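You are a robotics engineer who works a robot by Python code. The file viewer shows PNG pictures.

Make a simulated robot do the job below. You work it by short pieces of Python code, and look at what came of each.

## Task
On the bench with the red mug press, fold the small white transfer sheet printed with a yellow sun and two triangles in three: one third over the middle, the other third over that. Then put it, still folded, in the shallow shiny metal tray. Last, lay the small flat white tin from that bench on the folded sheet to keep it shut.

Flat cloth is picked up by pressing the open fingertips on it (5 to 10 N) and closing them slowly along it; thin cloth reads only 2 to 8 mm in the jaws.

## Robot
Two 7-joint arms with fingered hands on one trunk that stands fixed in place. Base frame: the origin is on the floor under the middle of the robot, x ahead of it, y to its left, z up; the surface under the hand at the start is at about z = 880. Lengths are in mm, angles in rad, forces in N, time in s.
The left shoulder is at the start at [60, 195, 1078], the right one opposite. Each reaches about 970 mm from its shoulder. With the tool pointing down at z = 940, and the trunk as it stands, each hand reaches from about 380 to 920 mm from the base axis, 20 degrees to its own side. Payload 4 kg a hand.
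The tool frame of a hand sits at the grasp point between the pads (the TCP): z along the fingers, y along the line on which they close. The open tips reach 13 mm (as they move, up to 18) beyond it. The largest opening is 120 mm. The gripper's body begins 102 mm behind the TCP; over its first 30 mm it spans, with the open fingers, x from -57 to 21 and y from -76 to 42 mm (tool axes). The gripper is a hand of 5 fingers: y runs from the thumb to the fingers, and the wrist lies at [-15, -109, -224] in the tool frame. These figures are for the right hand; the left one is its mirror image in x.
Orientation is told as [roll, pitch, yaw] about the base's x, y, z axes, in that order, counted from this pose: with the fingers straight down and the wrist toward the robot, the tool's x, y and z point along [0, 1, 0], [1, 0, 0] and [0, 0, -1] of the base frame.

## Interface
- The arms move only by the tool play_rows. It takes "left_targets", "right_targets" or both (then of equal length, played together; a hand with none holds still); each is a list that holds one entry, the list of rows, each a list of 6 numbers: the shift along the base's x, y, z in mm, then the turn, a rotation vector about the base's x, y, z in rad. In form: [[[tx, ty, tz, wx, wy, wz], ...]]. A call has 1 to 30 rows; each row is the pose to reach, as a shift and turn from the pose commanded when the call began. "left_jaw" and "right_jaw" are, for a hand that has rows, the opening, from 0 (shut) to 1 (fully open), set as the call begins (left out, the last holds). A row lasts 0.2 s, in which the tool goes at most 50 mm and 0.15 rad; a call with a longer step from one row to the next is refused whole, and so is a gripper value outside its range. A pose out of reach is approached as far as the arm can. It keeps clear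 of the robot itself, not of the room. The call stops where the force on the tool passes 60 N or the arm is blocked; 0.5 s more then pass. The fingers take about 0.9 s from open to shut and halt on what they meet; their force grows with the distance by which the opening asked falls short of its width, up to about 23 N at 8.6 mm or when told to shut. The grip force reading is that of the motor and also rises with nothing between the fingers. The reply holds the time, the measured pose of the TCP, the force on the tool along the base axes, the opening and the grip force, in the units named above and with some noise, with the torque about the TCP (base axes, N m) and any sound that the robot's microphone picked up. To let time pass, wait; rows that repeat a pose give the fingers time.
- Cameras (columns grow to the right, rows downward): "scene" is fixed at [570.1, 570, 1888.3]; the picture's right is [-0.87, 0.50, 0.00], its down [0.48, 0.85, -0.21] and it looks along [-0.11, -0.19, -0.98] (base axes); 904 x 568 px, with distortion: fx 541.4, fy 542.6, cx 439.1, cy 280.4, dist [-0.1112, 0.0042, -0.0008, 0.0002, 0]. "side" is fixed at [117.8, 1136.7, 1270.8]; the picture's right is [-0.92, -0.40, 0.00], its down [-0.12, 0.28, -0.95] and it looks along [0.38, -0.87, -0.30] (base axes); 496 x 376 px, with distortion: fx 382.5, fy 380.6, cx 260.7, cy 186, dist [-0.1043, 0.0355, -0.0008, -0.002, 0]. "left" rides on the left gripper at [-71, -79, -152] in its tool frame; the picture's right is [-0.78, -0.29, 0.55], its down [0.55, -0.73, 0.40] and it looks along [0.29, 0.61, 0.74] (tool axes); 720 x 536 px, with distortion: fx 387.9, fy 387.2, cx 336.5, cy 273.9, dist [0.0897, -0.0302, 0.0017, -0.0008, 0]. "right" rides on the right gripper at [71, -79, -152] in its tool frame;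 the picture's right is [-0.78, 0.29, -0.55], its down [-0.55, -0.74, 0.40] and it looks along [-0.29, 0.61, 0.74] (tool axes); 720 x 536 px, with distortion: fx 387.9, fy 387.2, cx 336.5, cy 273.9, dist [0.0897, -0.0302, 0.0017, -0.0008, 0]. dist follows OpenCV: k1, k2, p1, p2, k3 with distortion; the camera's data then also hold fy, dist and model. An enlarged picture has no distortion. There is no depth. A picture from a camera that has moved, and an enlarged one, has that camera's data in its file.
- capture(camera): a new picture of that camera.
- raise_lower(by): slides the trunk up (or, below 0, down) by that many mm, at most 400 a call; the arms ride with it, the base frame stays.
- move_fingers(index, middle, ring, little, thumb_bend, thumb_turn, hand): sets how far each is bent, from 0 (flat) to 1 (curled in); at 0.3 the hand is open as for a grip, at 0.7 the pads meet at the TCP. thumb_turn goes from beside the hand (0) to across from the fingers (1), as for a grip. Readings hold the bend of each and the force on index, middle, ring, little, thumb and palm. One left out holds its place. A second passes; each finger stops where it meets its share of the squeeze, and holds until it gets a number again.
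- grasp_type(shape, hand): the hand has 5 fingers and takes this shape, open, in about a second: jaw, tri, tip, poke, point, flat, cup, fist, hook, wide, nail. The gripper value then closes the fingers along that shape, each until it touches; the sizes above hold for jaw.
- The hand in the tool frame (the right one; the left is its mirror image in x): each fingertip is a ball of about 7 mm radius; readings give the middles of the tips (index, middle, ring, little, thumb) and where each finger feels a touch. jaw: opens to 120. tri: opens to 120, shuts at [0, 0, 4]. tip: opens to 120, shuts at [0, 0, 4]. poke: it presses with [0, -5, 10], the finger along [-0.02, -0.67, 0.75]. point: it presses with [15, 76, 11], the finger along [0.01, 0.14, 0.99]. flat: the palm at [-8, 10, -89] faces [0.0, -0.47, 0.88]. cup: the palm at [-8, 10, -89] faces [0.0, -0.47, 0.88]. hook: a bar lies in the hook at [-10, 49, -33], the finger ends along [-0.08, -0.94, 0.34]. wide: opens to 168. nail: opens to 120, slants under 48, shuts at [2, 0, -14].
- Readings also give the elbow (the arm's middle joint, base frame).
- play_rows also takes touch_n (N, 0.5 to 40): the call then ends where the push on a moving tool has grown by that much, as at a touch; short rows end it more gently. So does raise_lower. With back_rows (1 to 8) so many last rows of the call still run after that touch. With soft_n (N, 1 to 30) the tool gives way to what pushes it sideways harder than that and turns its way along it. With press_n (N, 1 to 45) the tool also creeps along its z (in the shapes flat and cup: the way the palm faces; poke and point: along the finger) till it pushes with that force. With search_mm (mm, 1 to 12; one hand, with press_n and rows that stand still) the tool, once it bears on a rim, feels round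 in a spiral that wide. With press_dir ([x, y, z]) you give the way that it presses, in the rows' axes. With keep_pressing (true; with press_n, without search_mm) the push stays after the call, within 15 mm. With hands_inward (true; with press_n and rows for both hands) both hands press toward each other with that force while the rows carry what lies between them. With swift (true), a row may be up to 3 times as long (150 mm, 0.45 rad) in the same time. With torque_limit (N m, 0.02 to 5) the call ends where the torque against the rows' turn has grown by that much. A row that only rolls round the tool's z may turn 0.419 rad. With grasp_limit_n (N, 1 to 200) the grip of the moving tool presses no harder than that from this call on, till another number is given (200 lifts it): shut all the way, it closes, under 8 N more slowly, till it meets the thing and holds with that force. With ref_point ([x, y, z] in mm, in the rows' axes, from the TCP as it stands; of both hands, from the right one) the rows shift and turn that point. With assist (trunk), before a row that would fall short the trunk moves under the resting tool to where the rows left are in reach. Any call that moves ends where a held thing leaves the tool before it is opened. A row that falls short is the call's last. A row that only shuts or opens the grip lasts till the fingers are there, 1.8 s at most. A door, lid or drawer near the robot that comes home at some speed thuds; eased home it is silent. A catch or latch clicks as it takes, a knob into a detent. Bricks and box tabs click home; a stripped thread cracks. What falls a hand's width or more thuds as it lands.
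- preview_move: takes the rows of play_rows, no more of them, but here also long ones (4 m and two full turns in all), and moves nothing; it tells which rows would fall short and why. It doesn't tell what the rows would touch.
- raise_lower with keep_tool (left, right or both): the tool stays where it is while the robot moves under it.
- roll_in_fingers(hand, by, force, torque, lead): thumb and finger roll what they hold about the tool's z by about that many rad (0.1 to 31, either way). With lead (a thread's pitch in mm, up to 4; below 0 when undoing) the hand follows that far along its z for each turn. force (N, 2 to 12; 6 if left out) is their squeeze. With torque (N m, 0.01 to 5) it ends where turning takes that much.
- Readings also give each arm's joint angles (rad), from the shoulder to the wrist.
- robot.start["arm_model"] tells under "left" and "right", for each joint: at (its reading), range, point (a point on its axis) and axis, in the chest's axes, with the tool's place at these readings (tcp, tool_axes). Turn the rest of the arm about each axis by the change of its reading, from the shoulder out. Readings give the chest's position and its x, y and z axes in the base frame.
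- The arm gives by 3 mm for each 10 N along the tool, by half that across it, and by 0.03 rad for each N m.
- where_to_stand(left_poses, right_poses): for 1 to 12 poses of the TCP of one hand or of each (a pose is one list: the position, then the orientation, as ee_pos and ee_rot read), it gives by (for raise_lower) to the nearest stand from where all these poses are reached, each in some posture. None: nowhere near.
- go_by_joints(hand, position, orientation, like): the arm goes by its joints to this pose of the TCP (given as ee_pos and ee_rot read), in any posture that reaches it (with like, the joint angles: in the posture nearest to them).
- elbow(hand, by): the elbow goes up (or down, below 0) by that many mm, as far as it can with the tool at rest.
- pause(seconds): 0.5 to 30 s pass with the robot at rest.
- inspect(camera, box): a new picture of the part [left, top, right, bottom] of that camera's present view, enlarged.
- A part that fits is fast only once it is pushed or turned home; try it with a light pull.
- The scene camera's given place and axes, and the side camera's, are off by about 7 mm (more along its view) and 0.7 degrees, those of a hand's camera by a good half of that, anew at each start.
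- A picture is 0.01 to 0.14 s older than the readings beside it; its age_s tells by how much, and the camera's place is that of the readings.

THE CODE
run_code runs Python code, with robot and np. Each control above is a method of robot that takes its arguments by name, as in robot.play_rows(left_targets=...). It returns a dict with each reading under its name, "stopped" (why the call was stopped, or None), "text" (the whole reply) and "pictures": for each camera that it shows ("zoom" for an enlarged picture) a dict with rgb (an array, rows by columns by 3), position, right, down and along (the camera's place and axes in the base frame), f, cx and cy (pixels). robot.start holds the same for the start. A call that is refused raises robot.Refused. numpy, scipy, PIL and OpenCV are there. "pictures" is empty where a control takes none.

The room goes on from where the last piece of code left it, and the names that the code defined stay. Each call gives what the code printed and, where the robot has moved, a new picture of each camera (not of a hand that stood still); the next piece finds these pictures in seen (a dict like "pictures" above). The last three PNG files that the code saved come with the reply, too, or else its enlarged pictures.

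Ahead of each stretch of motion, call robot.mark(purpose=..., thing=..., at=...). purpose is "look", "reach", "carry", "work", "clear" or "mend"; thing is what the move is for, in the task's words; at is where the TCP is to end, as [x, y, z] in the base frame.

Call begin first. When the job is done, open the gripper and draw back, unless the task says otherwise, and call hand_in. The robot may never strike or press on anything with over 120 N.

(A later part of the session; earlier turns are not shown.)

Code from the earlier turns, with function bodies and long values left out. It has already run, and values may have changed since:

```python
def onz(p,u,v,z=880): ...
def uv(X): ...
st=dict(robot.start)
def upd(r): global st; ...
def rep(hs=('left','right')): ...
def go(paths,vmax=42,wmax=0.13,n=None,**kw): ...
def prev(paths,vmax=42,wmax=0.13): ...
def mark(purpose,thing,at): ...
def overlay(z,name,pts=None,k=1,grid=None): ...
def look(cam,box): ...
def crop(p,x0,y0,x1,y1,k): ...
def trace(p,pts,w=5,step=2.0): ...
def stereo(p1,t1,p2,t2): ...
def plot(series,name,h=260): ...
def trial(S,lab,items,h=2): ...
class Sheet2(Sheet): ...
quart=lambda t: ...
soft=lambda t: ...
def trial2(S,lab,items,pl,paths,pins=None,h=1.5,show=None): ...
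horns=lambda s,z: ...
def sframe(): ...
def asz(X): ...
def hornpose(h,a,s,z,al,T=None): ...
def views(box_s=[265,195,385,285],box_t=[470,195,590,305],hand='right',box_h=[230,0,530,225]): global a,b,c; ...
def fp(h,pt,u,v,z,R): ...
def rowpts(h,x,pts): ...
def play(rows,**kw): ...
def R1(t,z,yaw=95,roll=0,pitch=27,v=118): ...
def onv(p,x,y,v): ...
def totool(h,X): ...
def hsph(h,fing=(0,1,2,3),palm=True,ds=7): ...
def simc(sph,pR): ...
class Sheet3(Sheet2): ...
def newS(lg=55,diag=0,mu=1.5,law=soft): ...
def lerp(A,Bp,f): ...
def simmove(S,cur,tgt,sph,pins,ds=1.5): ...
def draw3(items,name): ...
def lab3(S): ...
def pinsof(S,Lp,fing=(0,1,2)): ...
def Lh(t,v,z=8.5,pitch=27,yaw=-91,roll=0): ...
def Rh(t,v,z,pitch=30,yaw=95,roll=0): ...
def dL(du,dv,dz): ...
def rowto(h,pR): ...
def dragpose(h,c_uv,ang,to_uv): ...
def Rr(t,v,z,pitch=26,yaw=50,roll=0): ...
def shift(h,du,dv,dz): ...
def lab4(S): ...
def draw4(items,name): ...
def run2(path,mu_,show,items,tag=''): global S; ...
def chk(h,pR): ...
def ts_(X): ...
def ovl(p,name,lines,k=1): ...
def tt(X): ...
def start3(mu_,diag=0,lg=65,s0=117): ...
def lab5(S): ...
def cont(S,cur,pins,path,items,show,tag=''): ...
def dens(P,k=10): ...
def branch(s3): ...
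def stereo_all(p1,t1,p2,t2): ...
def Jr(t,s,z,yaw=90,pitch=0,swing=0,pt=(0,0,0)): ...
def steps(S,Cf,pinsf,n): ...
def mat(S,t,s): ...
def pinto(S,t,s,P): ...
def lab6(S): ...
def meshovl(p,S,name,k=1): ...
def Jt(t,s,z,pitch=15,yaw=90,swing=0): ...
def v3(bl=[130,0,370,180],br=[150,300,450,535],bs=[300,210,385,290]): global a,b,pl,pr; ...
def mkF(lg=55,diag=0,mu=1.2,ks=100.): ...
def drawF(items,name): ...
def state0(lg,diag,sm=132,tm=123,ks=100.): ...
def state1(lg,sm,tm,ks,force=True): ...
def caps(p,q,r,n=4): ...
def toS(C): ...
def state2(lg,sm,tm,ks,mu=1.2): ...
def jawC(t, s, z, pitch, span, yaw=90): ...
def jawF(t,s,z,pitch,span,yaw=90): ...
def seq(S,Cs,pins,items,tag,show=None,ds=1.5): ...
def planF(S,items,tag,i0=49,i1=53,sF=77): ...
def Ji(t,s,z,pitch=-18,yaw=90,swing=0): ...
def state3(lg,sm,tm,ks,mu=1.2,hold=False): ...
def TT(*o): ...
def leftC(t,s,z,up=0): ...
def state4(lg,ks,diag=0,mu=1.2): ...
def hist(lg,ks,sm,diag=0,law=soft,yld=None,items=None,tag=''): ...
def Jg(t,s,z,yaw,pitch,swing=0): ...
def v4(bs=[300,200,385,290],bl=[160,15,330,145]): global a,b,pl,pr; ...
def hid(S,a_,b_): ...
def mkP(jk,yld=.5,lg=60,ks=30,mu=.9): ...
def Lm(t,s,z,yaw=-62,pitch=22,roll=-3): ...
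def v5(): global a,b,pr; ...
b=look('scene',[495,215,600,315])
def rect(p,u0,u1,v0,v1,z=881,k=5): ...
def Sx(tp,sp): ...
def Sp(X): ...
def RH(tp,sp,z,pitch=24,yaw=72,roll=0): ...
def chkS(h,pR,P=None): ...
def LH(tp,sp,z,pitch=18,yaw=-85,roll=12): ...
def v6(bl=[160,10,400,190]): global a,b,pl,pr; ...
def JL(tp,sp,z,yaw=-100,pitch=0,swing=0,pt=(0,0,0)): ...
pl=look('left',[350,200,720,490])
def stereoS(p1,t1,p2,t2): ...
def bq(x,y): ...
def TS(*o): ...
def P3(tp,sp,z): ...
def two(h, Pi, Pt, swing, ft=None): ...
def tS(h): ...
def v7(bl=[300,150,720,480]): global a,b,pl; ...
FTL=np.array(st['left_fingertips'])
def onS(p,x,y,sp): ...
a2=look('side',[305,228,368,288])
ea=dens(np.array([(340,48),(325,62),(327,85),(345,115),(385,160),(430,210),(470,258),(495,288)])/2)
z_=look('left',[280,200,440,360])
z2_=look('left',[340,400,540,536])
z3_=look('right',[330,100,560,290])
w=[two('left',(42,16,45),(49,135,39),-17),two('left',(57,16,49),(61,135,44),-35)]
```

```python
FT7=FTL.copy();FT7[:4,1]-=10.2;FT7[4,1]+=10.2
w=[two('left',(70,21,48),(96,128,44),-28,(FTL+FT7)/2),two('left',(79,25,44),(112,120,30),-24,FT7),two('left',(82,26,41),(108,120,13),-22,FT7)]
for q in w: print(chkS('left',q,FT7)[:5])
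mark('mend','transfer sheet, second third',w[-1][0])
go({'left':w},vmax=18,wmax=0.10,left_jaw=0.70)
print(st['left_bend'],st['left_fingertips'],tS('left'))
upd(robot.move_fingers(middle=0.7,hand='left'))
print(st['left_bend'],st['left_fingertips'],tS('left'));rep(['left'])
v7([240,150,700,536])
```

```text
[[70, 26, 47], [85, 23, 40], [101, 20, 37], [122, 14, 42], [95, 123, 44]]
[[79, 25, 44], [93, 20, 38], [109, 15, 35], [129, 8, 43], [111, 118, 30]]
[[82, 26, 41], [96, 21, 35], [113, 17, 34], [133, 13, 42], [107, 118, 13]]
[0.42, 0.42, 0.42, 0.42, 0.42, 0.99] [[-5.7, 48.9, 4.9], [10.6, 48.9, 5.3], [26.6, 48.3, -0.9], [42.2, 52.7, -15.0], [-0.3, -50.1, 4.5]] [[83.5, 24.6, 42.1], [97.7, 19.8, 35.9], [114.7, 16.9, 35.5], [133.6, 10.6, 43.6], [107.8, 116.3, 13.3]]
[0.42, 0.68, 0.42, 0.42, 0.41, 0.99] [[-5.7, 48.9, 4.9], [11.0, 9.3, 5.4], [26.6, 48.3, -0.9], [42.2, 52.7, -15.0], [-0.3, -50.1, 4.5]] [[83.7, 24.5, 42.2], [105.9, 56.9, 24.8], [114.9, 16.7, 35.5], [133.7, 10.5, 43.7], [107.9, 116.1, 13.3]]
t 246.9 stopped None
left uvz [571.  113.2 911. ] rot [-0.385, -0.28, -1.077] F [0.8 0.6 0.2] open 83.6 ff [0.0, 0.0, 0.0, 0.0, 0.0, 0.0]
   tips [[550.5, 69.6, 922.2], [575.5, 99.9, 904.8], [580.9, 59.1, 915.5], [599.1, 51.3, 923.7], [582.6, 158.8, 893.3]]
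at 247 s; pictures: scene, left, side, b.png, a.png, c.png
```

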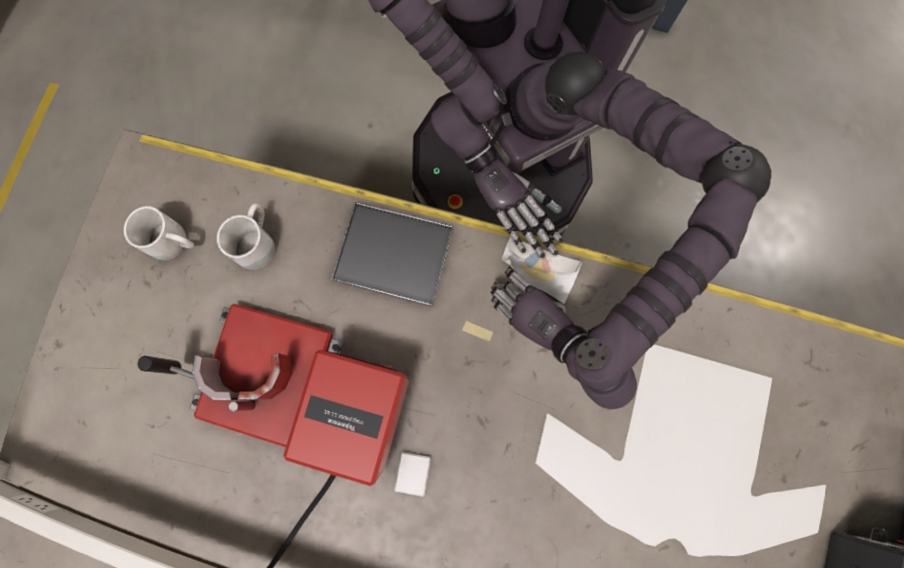

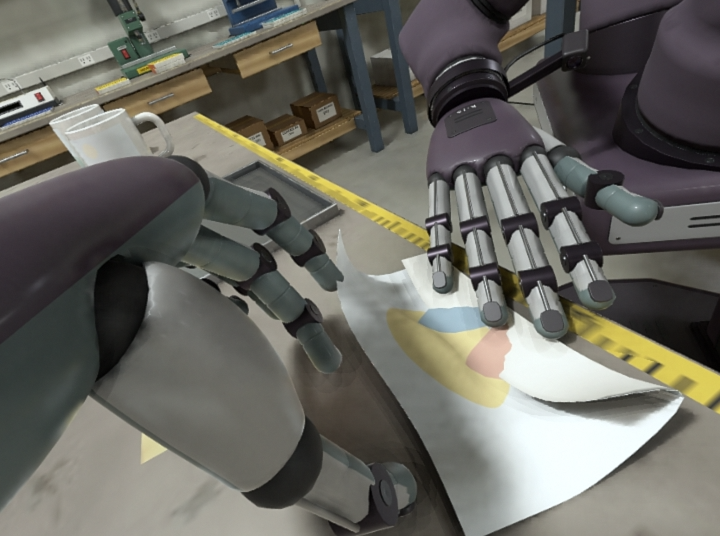

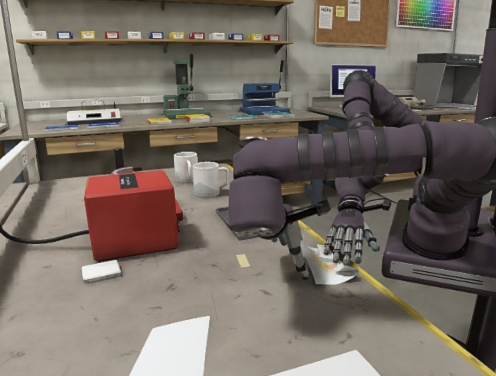

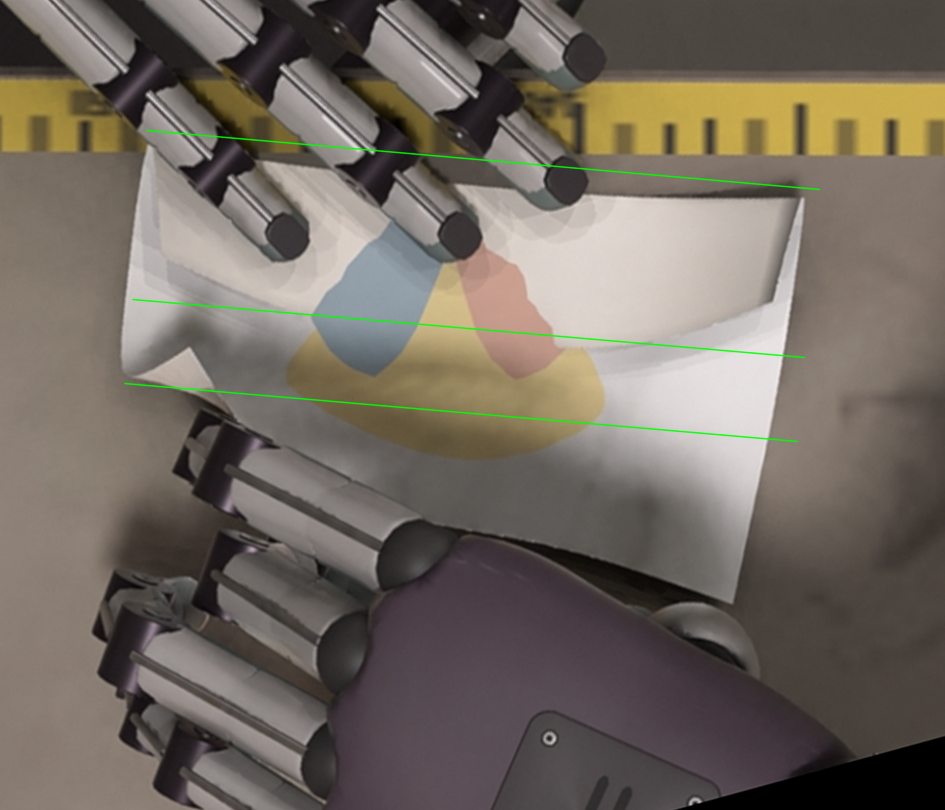

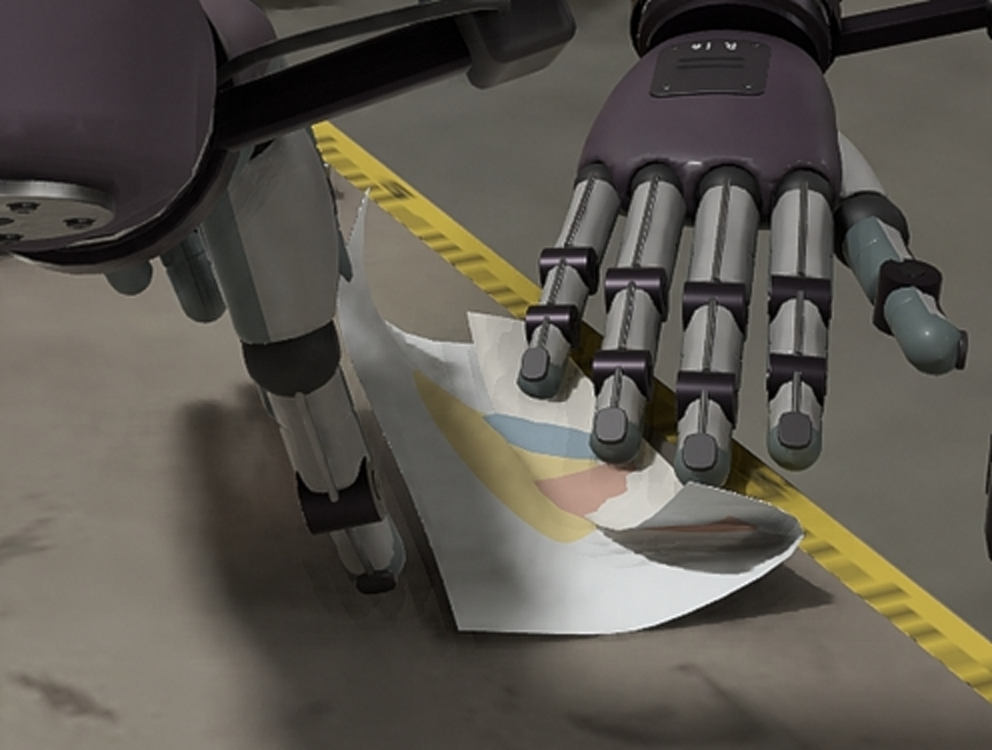

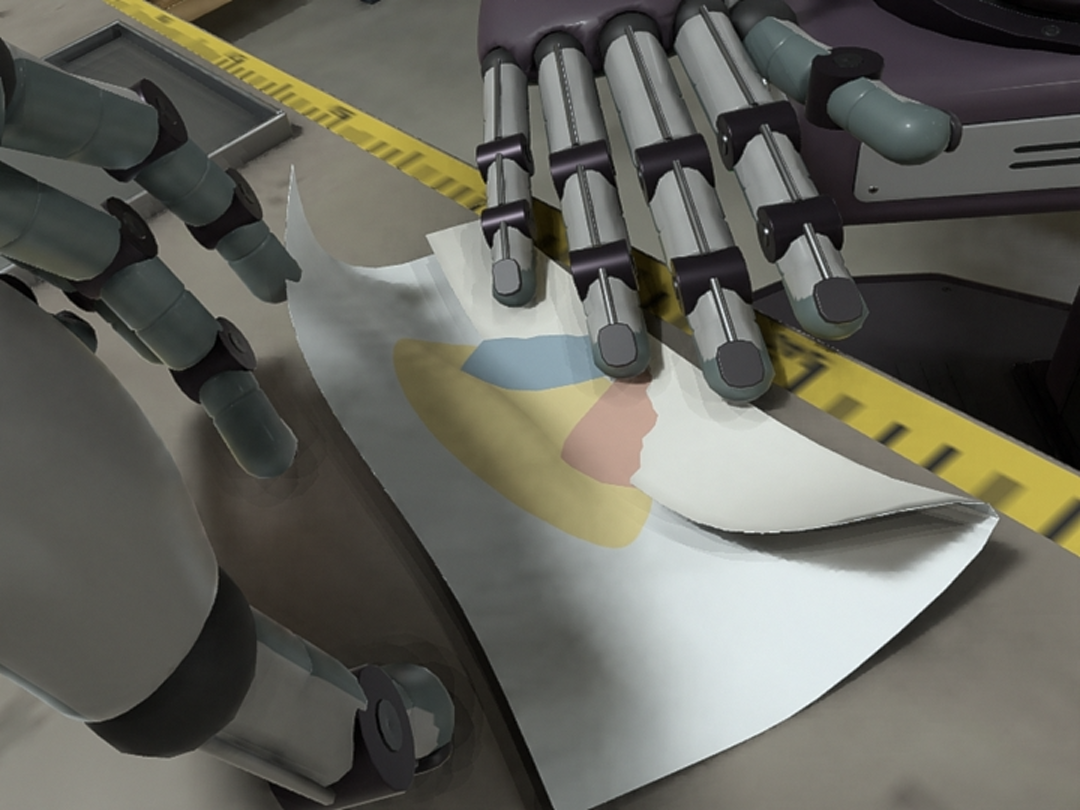

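```python
FTL=np.array(st['left_fingertips'])
w=[two('left',(79,23,44),(99,117,10),-26),two('left',(74,22,45),(91,118,13),-30),two('left',(69,21,45),(83,119,24),-35),two('left',(62,21,45),(71,120,33),-40),two('left',(54,21,45),(60,120,37),-42)]
for q in w: print(chkS('left',q,FTL)[:5])
prev({'left':w})
mark('work','transfer sheet, second third',w[-1][0])
go({'left':w},vmax=9,wmax=0.06)
rep();print(tS('left'));v7([240,150,700,536])
```

```text
[[79, 23, 44], [99, 55, 24], [109, 15, 35], [129, 10, 42], [98, 114, 10]]
[[74, 22, 45], [92, 55, 25], [104, 15, 34], [124, 10, 39], [90, 114, 14]]
[[69, 21, 45], [85, 56, 28], [98, 16, 31], [118, 10, 34], [82, 117, 24]]
[[62, 21, 45], [76, 58, 30], [90, 18, 28], [111, 13, 29], [70, 119, 33]]
[[54, 21, 45], [66, 59, 31], [81, 20, 27], [102, 15, 27], [60, 119, 37]]
5 every row is in reach
left fingertips at the last pose, as now bent (base frame): [[321.0, 415.0, 927.0], [306.0, 453.0, 913.0], [343.0, 432.0, 908.0], [362.0, 443.0, 909.0], [262.0, 495.0, 918.0]]
t 249.8 stopped None
left uvz [533.7 113.4 923.5] rot [-0.734, -0.048, -0.89] F [ 0.1 -0.4 -0.2] open 83.7 ff [0.0, 0.1, 0.0, 0.1, 0.1, 0.1]
   tips [[521.2, 65.6, 926.0], [538.4, 105.4, 912.6], [548.0, 60.9, 907.9], [569.3, 55.9, 908.9], [535.7, 163.4, 918.0]]
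right uvz [399.4  69.1 814.4] rot [0.11, -0.461, 1.648] F [-1.1 -0.4 11.9] open 0.1 ff [0.0, 0.1, 0.2, 0.1, 0.0, 0.1]
   tips [[452.4, 145.5, 890.6], [477.5, 141.9, 887.7], [489.7, 120.2, 886.7], [489.7, 82.2, 886.1], [397.0, 126.5, 899.9]]
[[54.8, 17.9, 46.0], [68.5, 59.1, 32.6], [82.0, 15.6, 27.9], [103.6, 12.5, 28.9], [60.8, 116.6, 38.0]]
at 250 s; pictures: scene, left, side, b.png, a.png, c.png
```

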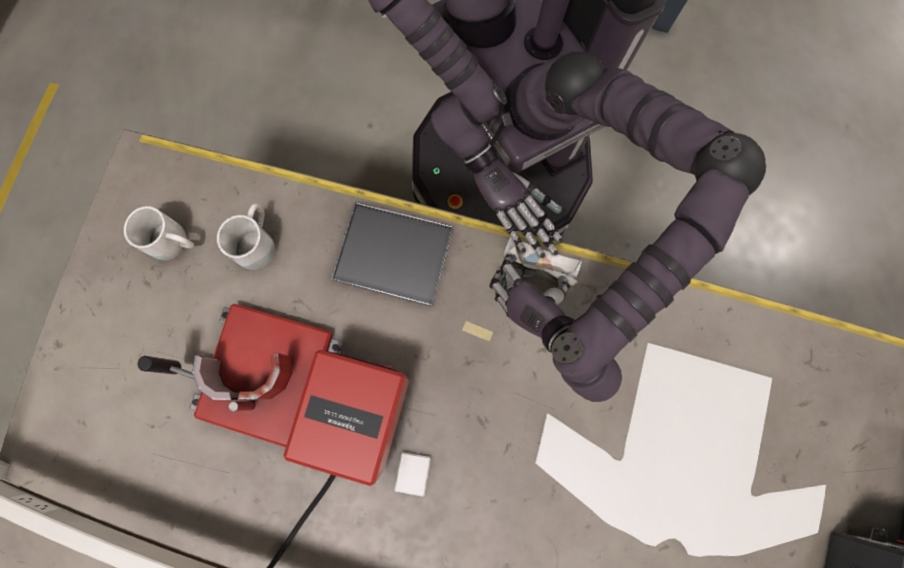

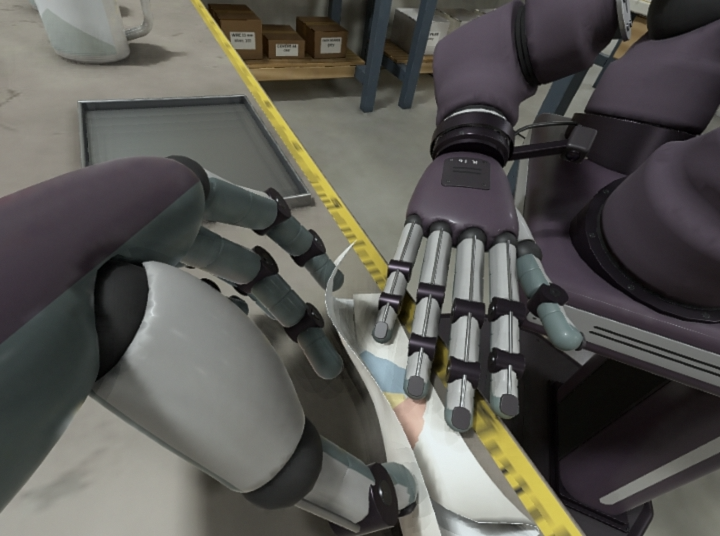

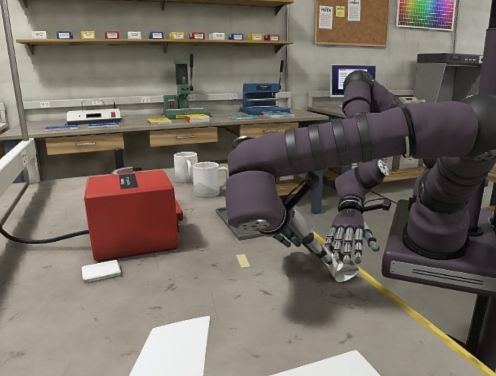

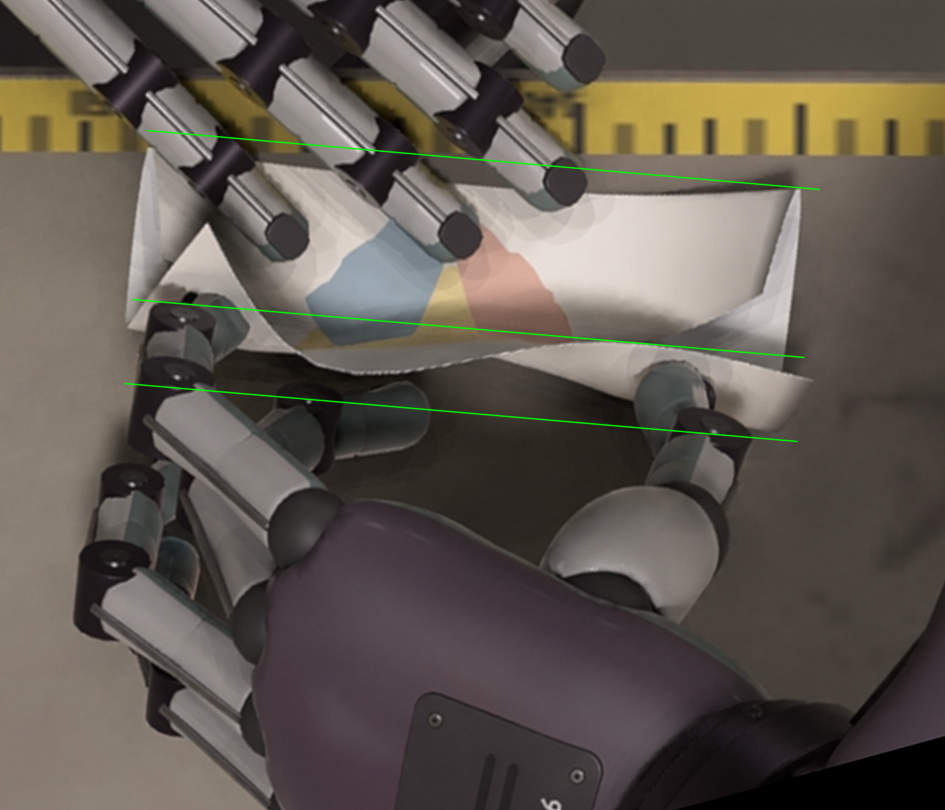

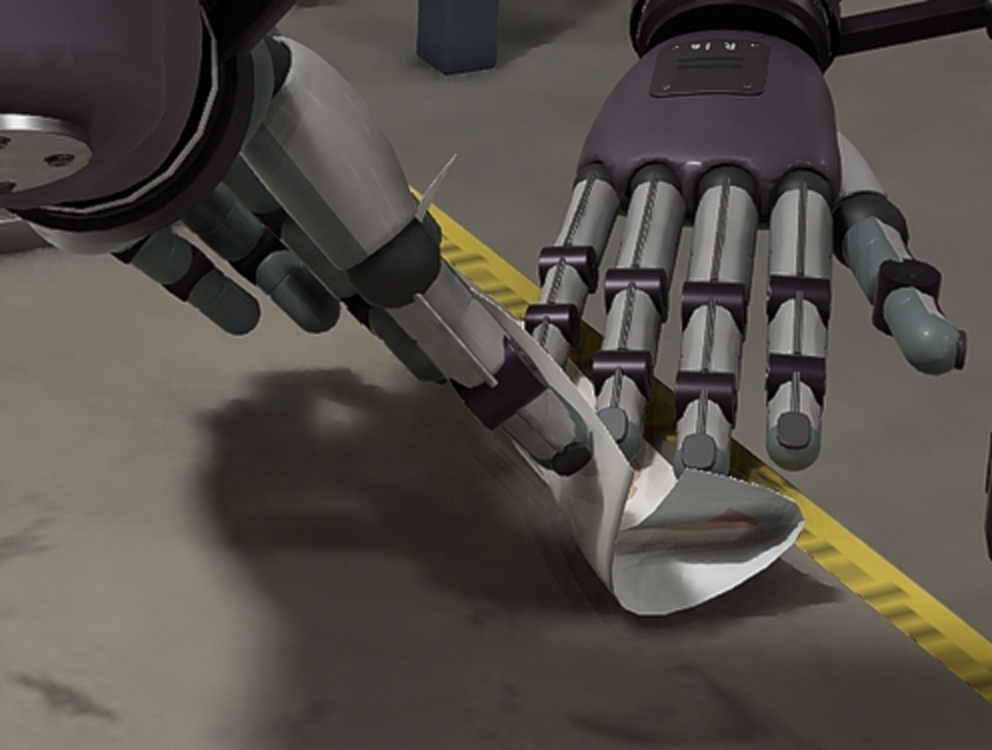

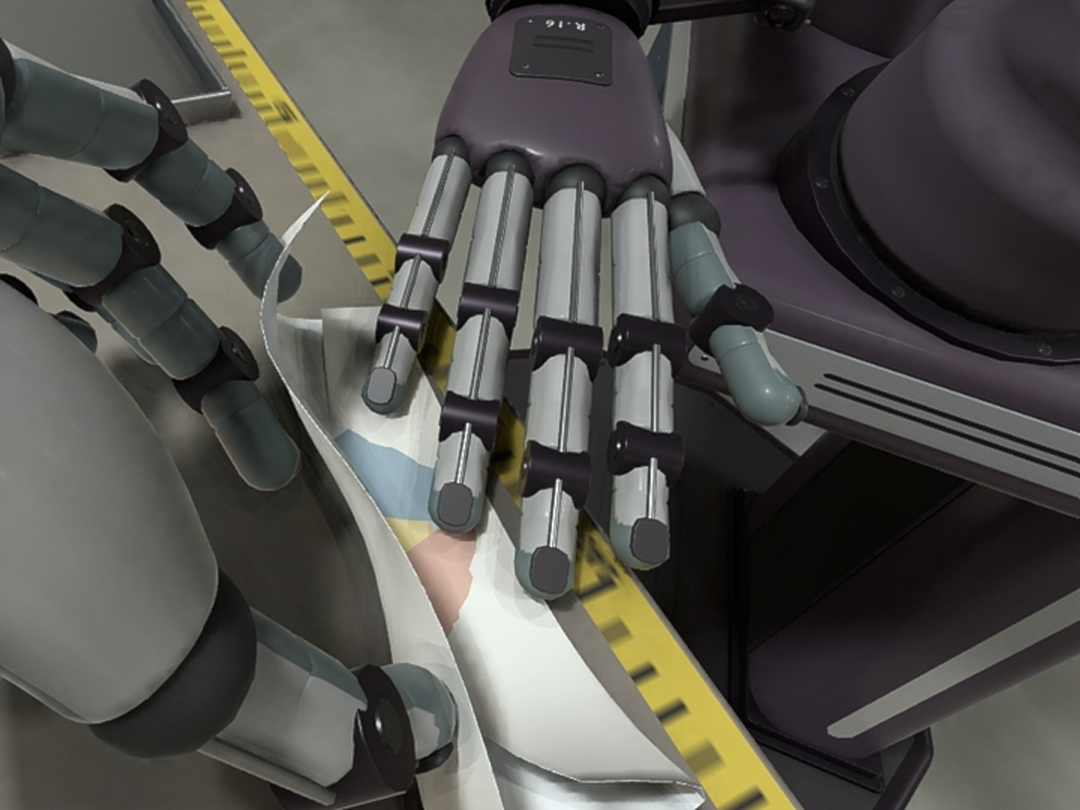

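```python
w=[two('left',(47,19,44),(51,118,35),-43),two('left',(36,19,39),(41,118,29),-34)]
for q in w: print(chkS('left',q,FTL)[:5])
mark('work','transfer sheet, second third',w[-1][0])
go({'left':w},vmax=7,wmax=0.05)
rep();print(tS('left'));v7([240,150,700,536])
```

```text
[[47, 19, 44], [58, 57, 30], [74, 18, 26], [95, 14, 26], [50, 117, 35]]
[[36, 19, 39], [49, 57, 26], [66, 18, 25], [86, 14, 29], [41, 117, 29]]
t 251.6 stopped None
left uvz [514.5 113.  918.9] rot [-0.596, -0.078, -0.876] F [-0.3 -0.7  0. ] open 83.3 ff [0.0, 0.0, 0.0, 0.1, 0.0, 0.0]
   tips [[502.6, 65.1, 921.9], [520.7, 104.6, 909.1], [531.8, 60.3, 907.7], [552.8, 55.9, 911.8], [515.7, 162.5, 912.8]]
right uvz [399.4  69.5 814.6] rot [0.111, -0.462, 1.652] F [ 0.5  0.2 11.7] open 0.1 ff [0.0, 0.0, 0.3, 0.1, 0.1, 0.1]
   tips [[452.0, 146.0, 890.9], [477.1, 142.6, 888.0], [490.7, 119.4, 886.2], [489.7, 82.9, 886.4], [396.8, 126.8, 900.2]]
[[36.4, 15.8, 41.9], [50.9, 56.8, 29.1], [65.9, 13.6, 27.7], [87.2, 11.0, 31.8], [40.9, 114.0, 32.8]]
at 252 s; pictures: scene, left, side, b.png, a.png, c.png
```

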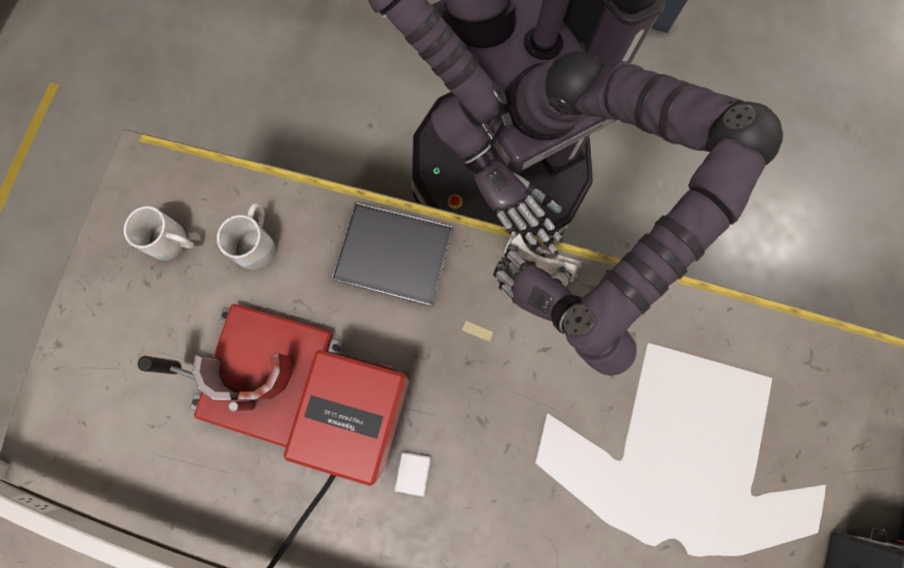

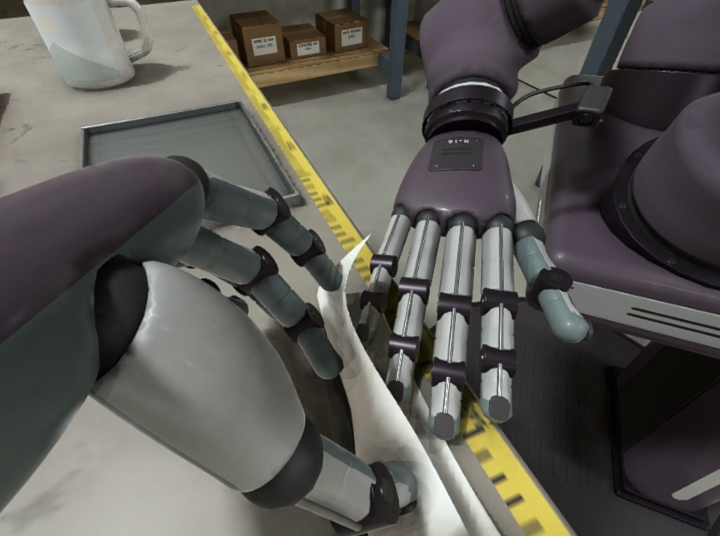

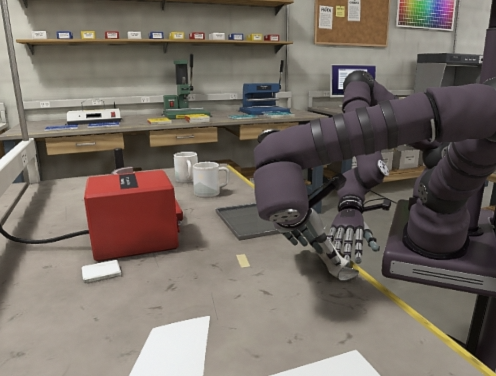

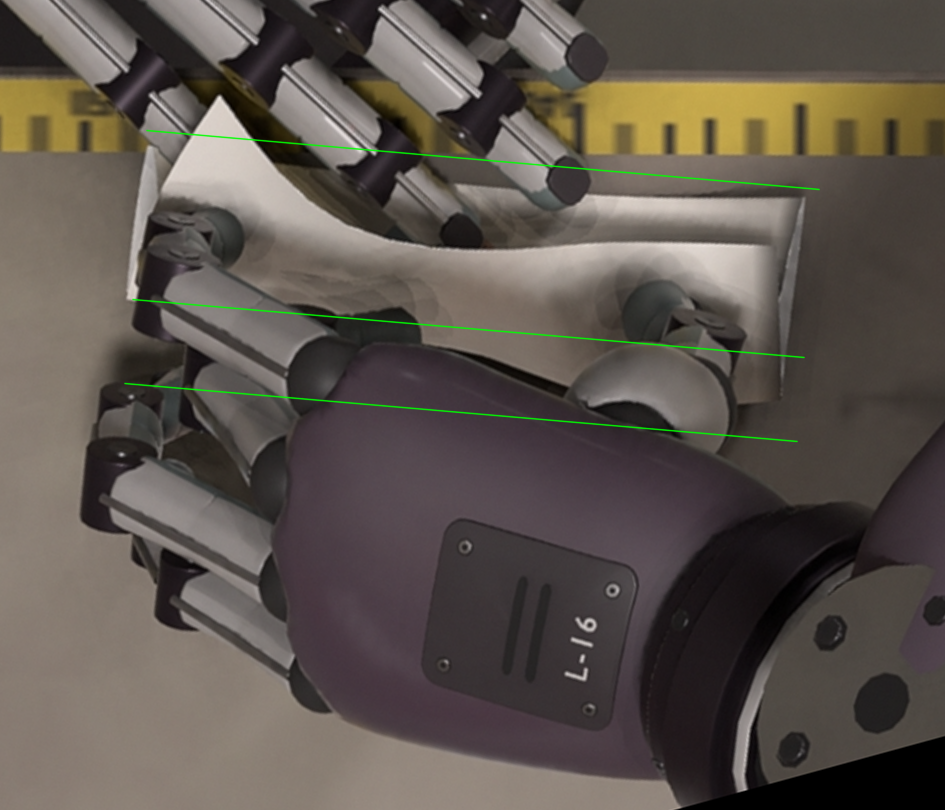

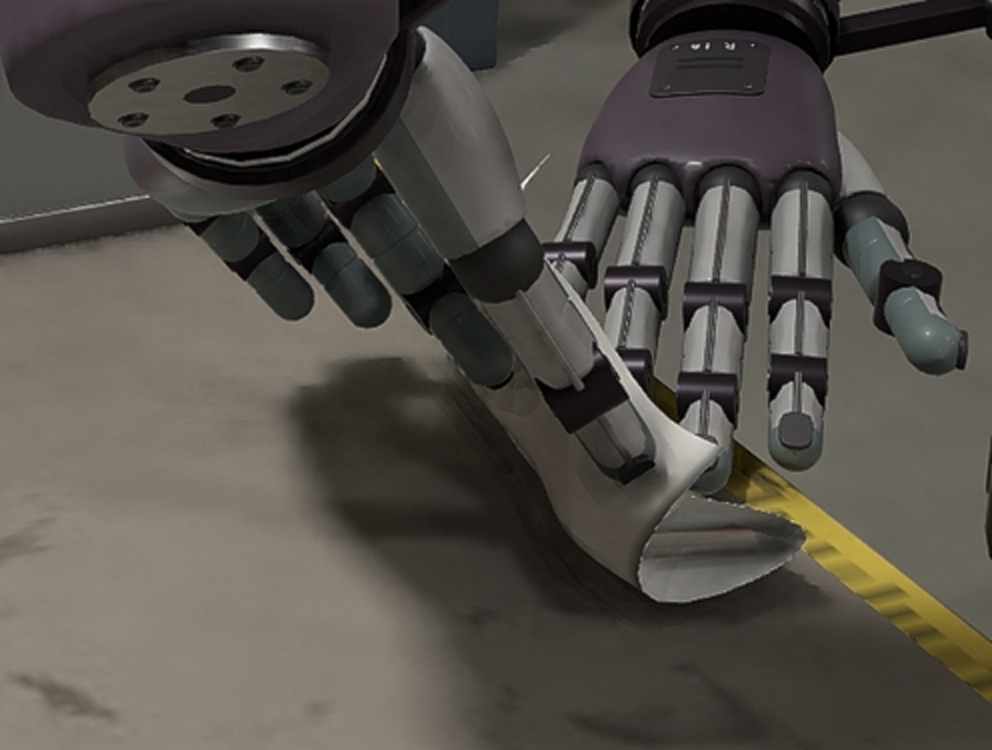

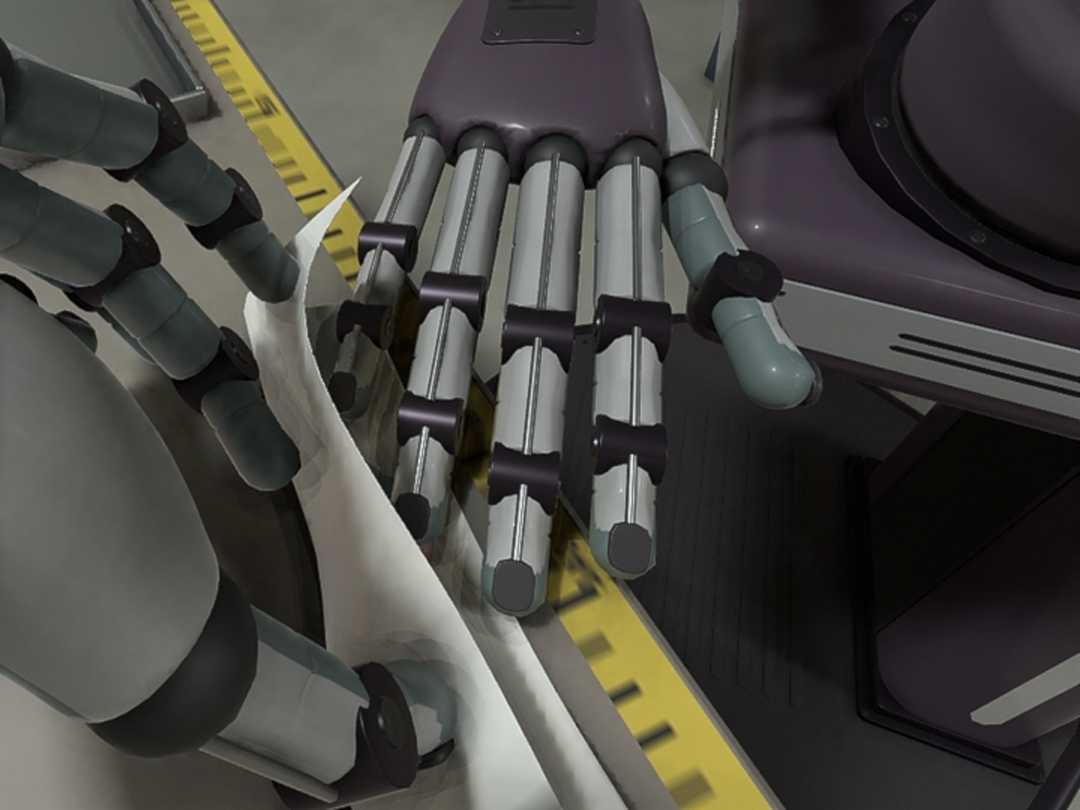

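```python
w=[two('left',(30,19,33),(35,118,25),-27),two('left',(26,19,27.5),(32,118,21),-20)]
for q in w: print(chkS('left',q,FTL)[:5])
mark('work','transfer sheet, second third',w[-1][0])
go({'left':w},vmax=6,wmax=0.05)
rep();print(tS('left'));v7([240,150,700,536])
a2=look('side',[305,228,368,288]);overlay(a2,'a.png',k=2,pts=[])
```

```text
[[30, 19, 33], [44, 57, 22], [61, 18, 23], [81, 14, 29], [35, 117, 23]]
[[26, 19, 27], [42, 57, 18], [58, 18, 21], [77, 14, 30], [32, 117, 19]]
t 253.7 stopped None
left uvz [505.2 115.8 906.4] rot [-0.349, -0.067, -0.886] F [-0.6 -0.6  2.3] open 85.1 ff [0.0, 0.0, 0.0, 0.0, 0.0, 0.0]
   tips [[493.0, 65.5, 907.2], [513.7, 107.3, 898.5], [525.1, 63.1, 900.4], [544.5, 58.9, 909.6], [508.9, 165.0, 899.4]]
right uvz [399.5  69.3 814.5] rot [0.108, -0.458, 1.647] F [-1.1  0.2 10.6] open 0.1 ff [0.0, 0.1, 0.1, 0.0, 0.0, 0.0]
   tips [[452.6, 145.9, 890.4], [477.7, 142.2, 887.5], [489.5, 119.7, 886.5], [489.9, 82.4, 886.1], [397.3, 127.0, 899.8]]
[[26.8, 15.4, 27.2], [43.7, 58.8, 18.5], [58.9, 15.8, 20.4], [78.6, 13.3, 29.6], [33.9, 115.9, 19.4]]
at 254 s; pictures: scene, left, side, b.png, c.png, a.png
```

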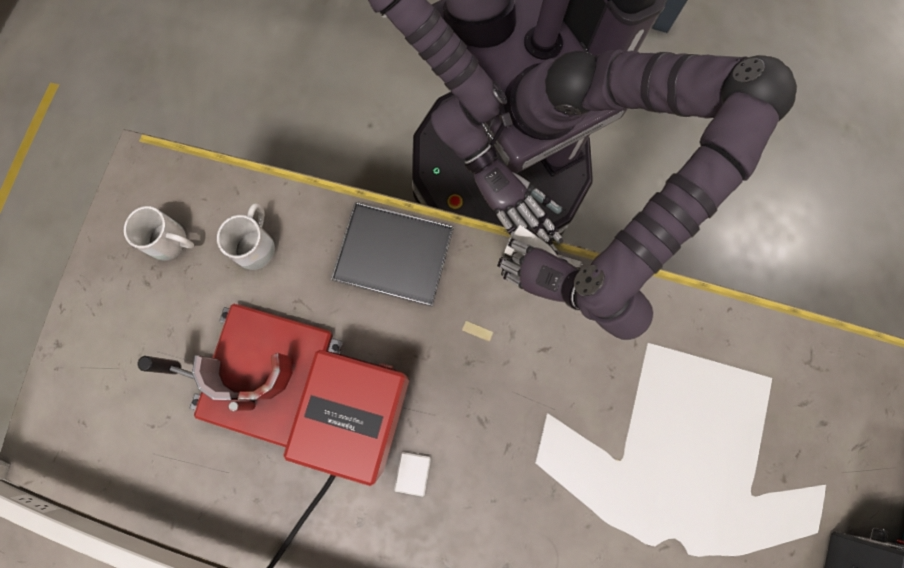

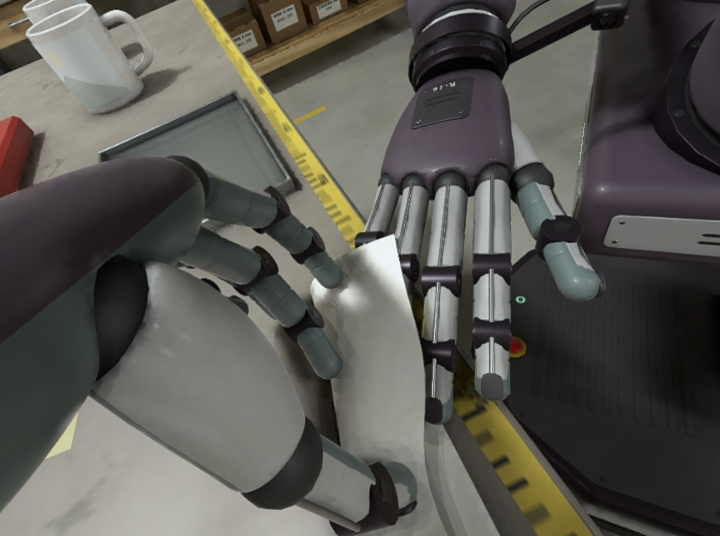

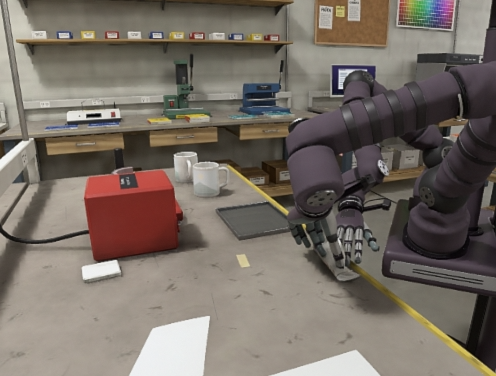

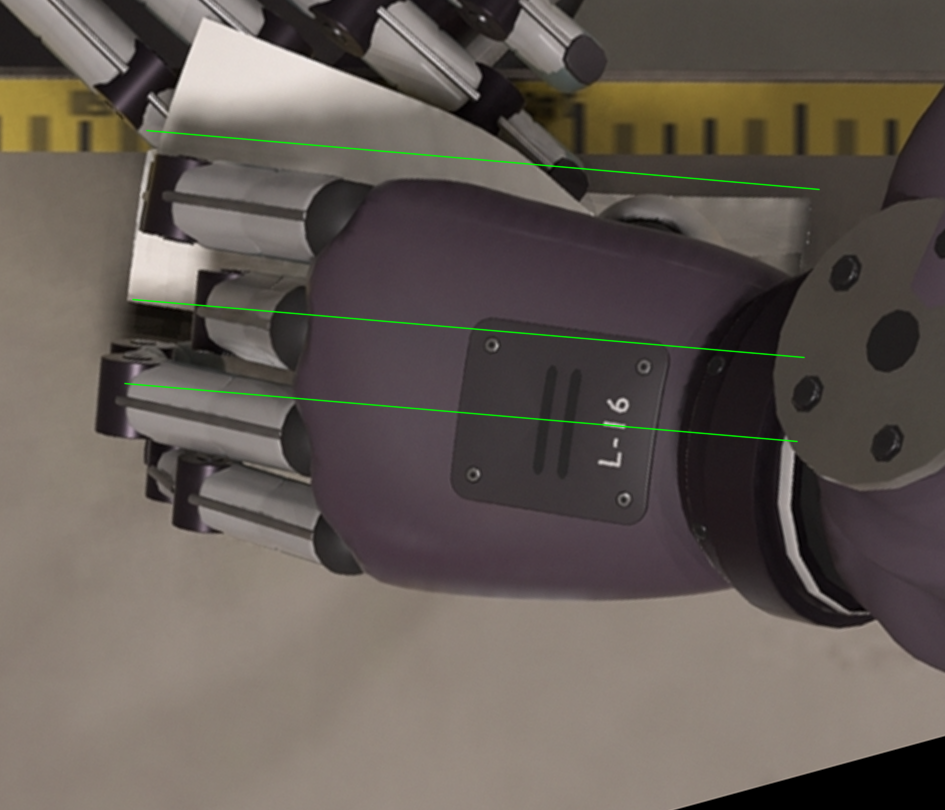

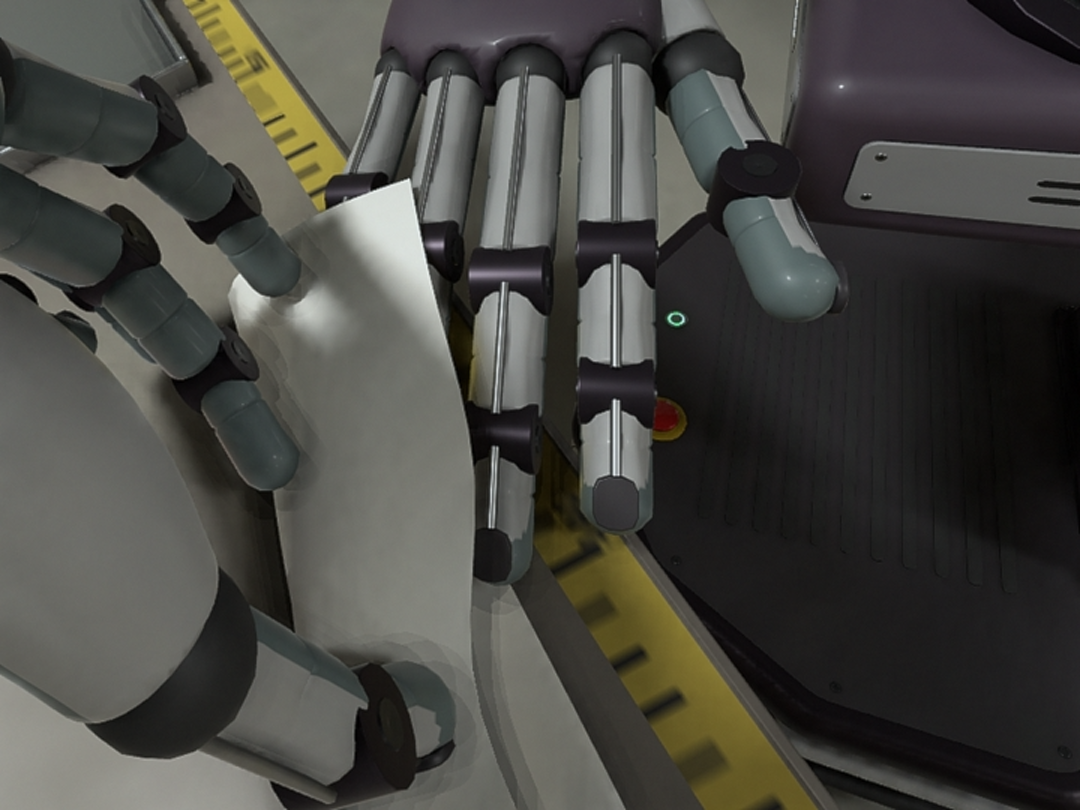

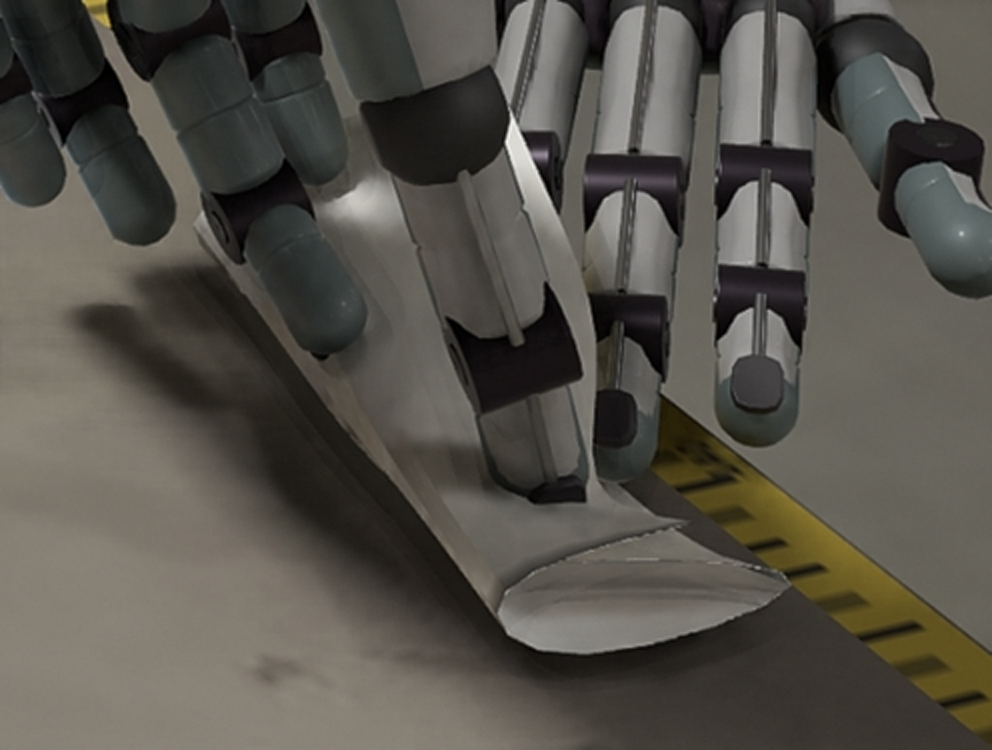

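```python
print('FR',TS((b,*bq(203,17)),(pl,411/1.5,179/1.5)))
print('backR',TS((b,*bq(128,298)),(pl,230/1.5,298/1.5),(a2,195/2,226/2)))
fb=dens(np.array([bq(*q) for q in [(203,17),(260,40),(330,67),(400,93),(450,115),(500,145),(550,182),(595,215)]]))
stereoS(pl,np.array([(418,220),(432,280),(450,350),(467,420),(475,490),(474,560)])/1.5,b,fb)
for x,y in [(688,521),(620,537),(550,563),(510,590),(498,612),(512,638),(560,653),(640,648),(720,622),(790,582),(740,567),(640,560)]: print((x,y),onS(a2,x/2,y/2,144))
print('far outline',[[Sp(ts_(uv(onz(pl,x/1.5,y/1.5,880+z)))).tolist() for z in (4,10)] for x,y in [(275,510),(285,570),(295,630)]])
```

```text
FR ([-13.7, 9.2, 35.1], [0.1, 0.1])
backR ([40.6, 0.0, 9.2], [1.2, 2.2, 1.8])
[278.7 146.7] [[-9.7, 22.8, 35.1]]
[288.  186.7] [[-5.8, 39.5, 32.7]]
[300.  233.3] [[-2.2, 56.7, 29.3]]
[311.3 280. ] [[0.9, 70.7, 22.9]]
[316.7 326.7] [[5.7, 83.3, 17.1]]
[316.  373.3] [[12.0, 95.6, 14.2]]
(688, 521) [20.1, 144.0, 25.3]
(620, 537) [31.7, 144.0, 24.4]
(550, 563) [43.3, 144.0, 21.8]
(510, 590) [49.8, 144.0, 18.2]
(498, 612) [51.6, 144.0, 14.7]
(512, 638) [48.9, 144.0, 9.7]
(560, 653) [40.5, 144.0, 5.6]
(640, 648) [26.7, 144.0, 4.1]
(720, 622) [13.0, 144.0, 6.3]
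(790, 582) [1.2, 143.9, 11.4]
(740, 567) [10.3, 144.0, 15.6]
(640, 560) [27.9, 144.0, 19.8]
far outline [[[49.6, 63.2, 4.0], [48.7, 66.2, 10.0]], [[51.5, 77.8, 4.0], [50.6, 80.3, 10.0]], [[53.3, 91.1, 4.0], [52.3, 93.2, 10.0]]]
at 254 s; pictures: none, as the robot has not moved
```

```python
cur_=np.array(tS('left'));print(cur_)
w=[two('left',(32,18,25),(32,118,20),-15),two('left',(38,17,21),(32,117,18.5),-9)]
for q in w: print(chkS('left',q,FTL)[:5])
mark('work','transfer sheet, second third',w[-1][0])
go({'left':w},vmax=4,wmax=0.04)
rep();print(tS('left'));v7([240,150,700,536])
a2=look('side',[305,228,368,288]);overlay(a2,'a.png',k=2,pts=[])
```

```text
[[ 26.8  15.4  27.2]
 [ 43.7  58.8  18.5]
 [ 58.9  15.8  20.4]
 [ 78.6  13.3  29.6]
 [ 33.9 115.9  19.4]]
[[32, 20, 24], [45, 60, 18], [64, 22, 22], [83, 19, 31], [31, 119, 19]]
[[37, 19, 20], [49, 60, 16], [70, 23, 21], [88, 21, 33], [31, 118, 17]]
STOP: stopped in row 7 (left hand): the held thing left the tool; the commanded pose is now the measured one
t 255.4 stopped stopped in row 7 (left hand): the held thing left the tool; the commanded pose is now the measured one
left uvz [505.7 115.3 907.5] rot [-0.256, -0.045, -0.811] F [-0.2 -0.8 -0.1] open 84.2 ff [0.0, 0.0, 0.1, 0.1, 0.0, 0.0]
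   tips [[497.6, 66.1, 905.9], [515.6, 107.7, 900.3], [530.2, 64.5, 902.8], [549.0, 61.7, 913.7], [506.1, 164.7, 901.5]]
right uvz [399.4  69.4 814.5] rot [0.108, -0.46, 1.647] F [-1.6  0.2 11.7] open 0.1 ff [0.0, 0.0, 0.2, 0.1, 0.0, 0.0]
   tips [[452.5, 145.8, 890.6], [477.6, 142.2, 887.8], [489.3, 119.6, 886.7], [489.7, 82.4, 886.3], [397.1, 127.0, 899.9]]
[[31.3, 16.4, 25.9], [45.6, 59.4, 20.3], [63.9, 17.6, 22.8], [82.9, 16.5, 33.7], [31.2, 115.4, 21.5]]
at 255 s; pictures: scene, left, side, b.png, c.png, a.png
```

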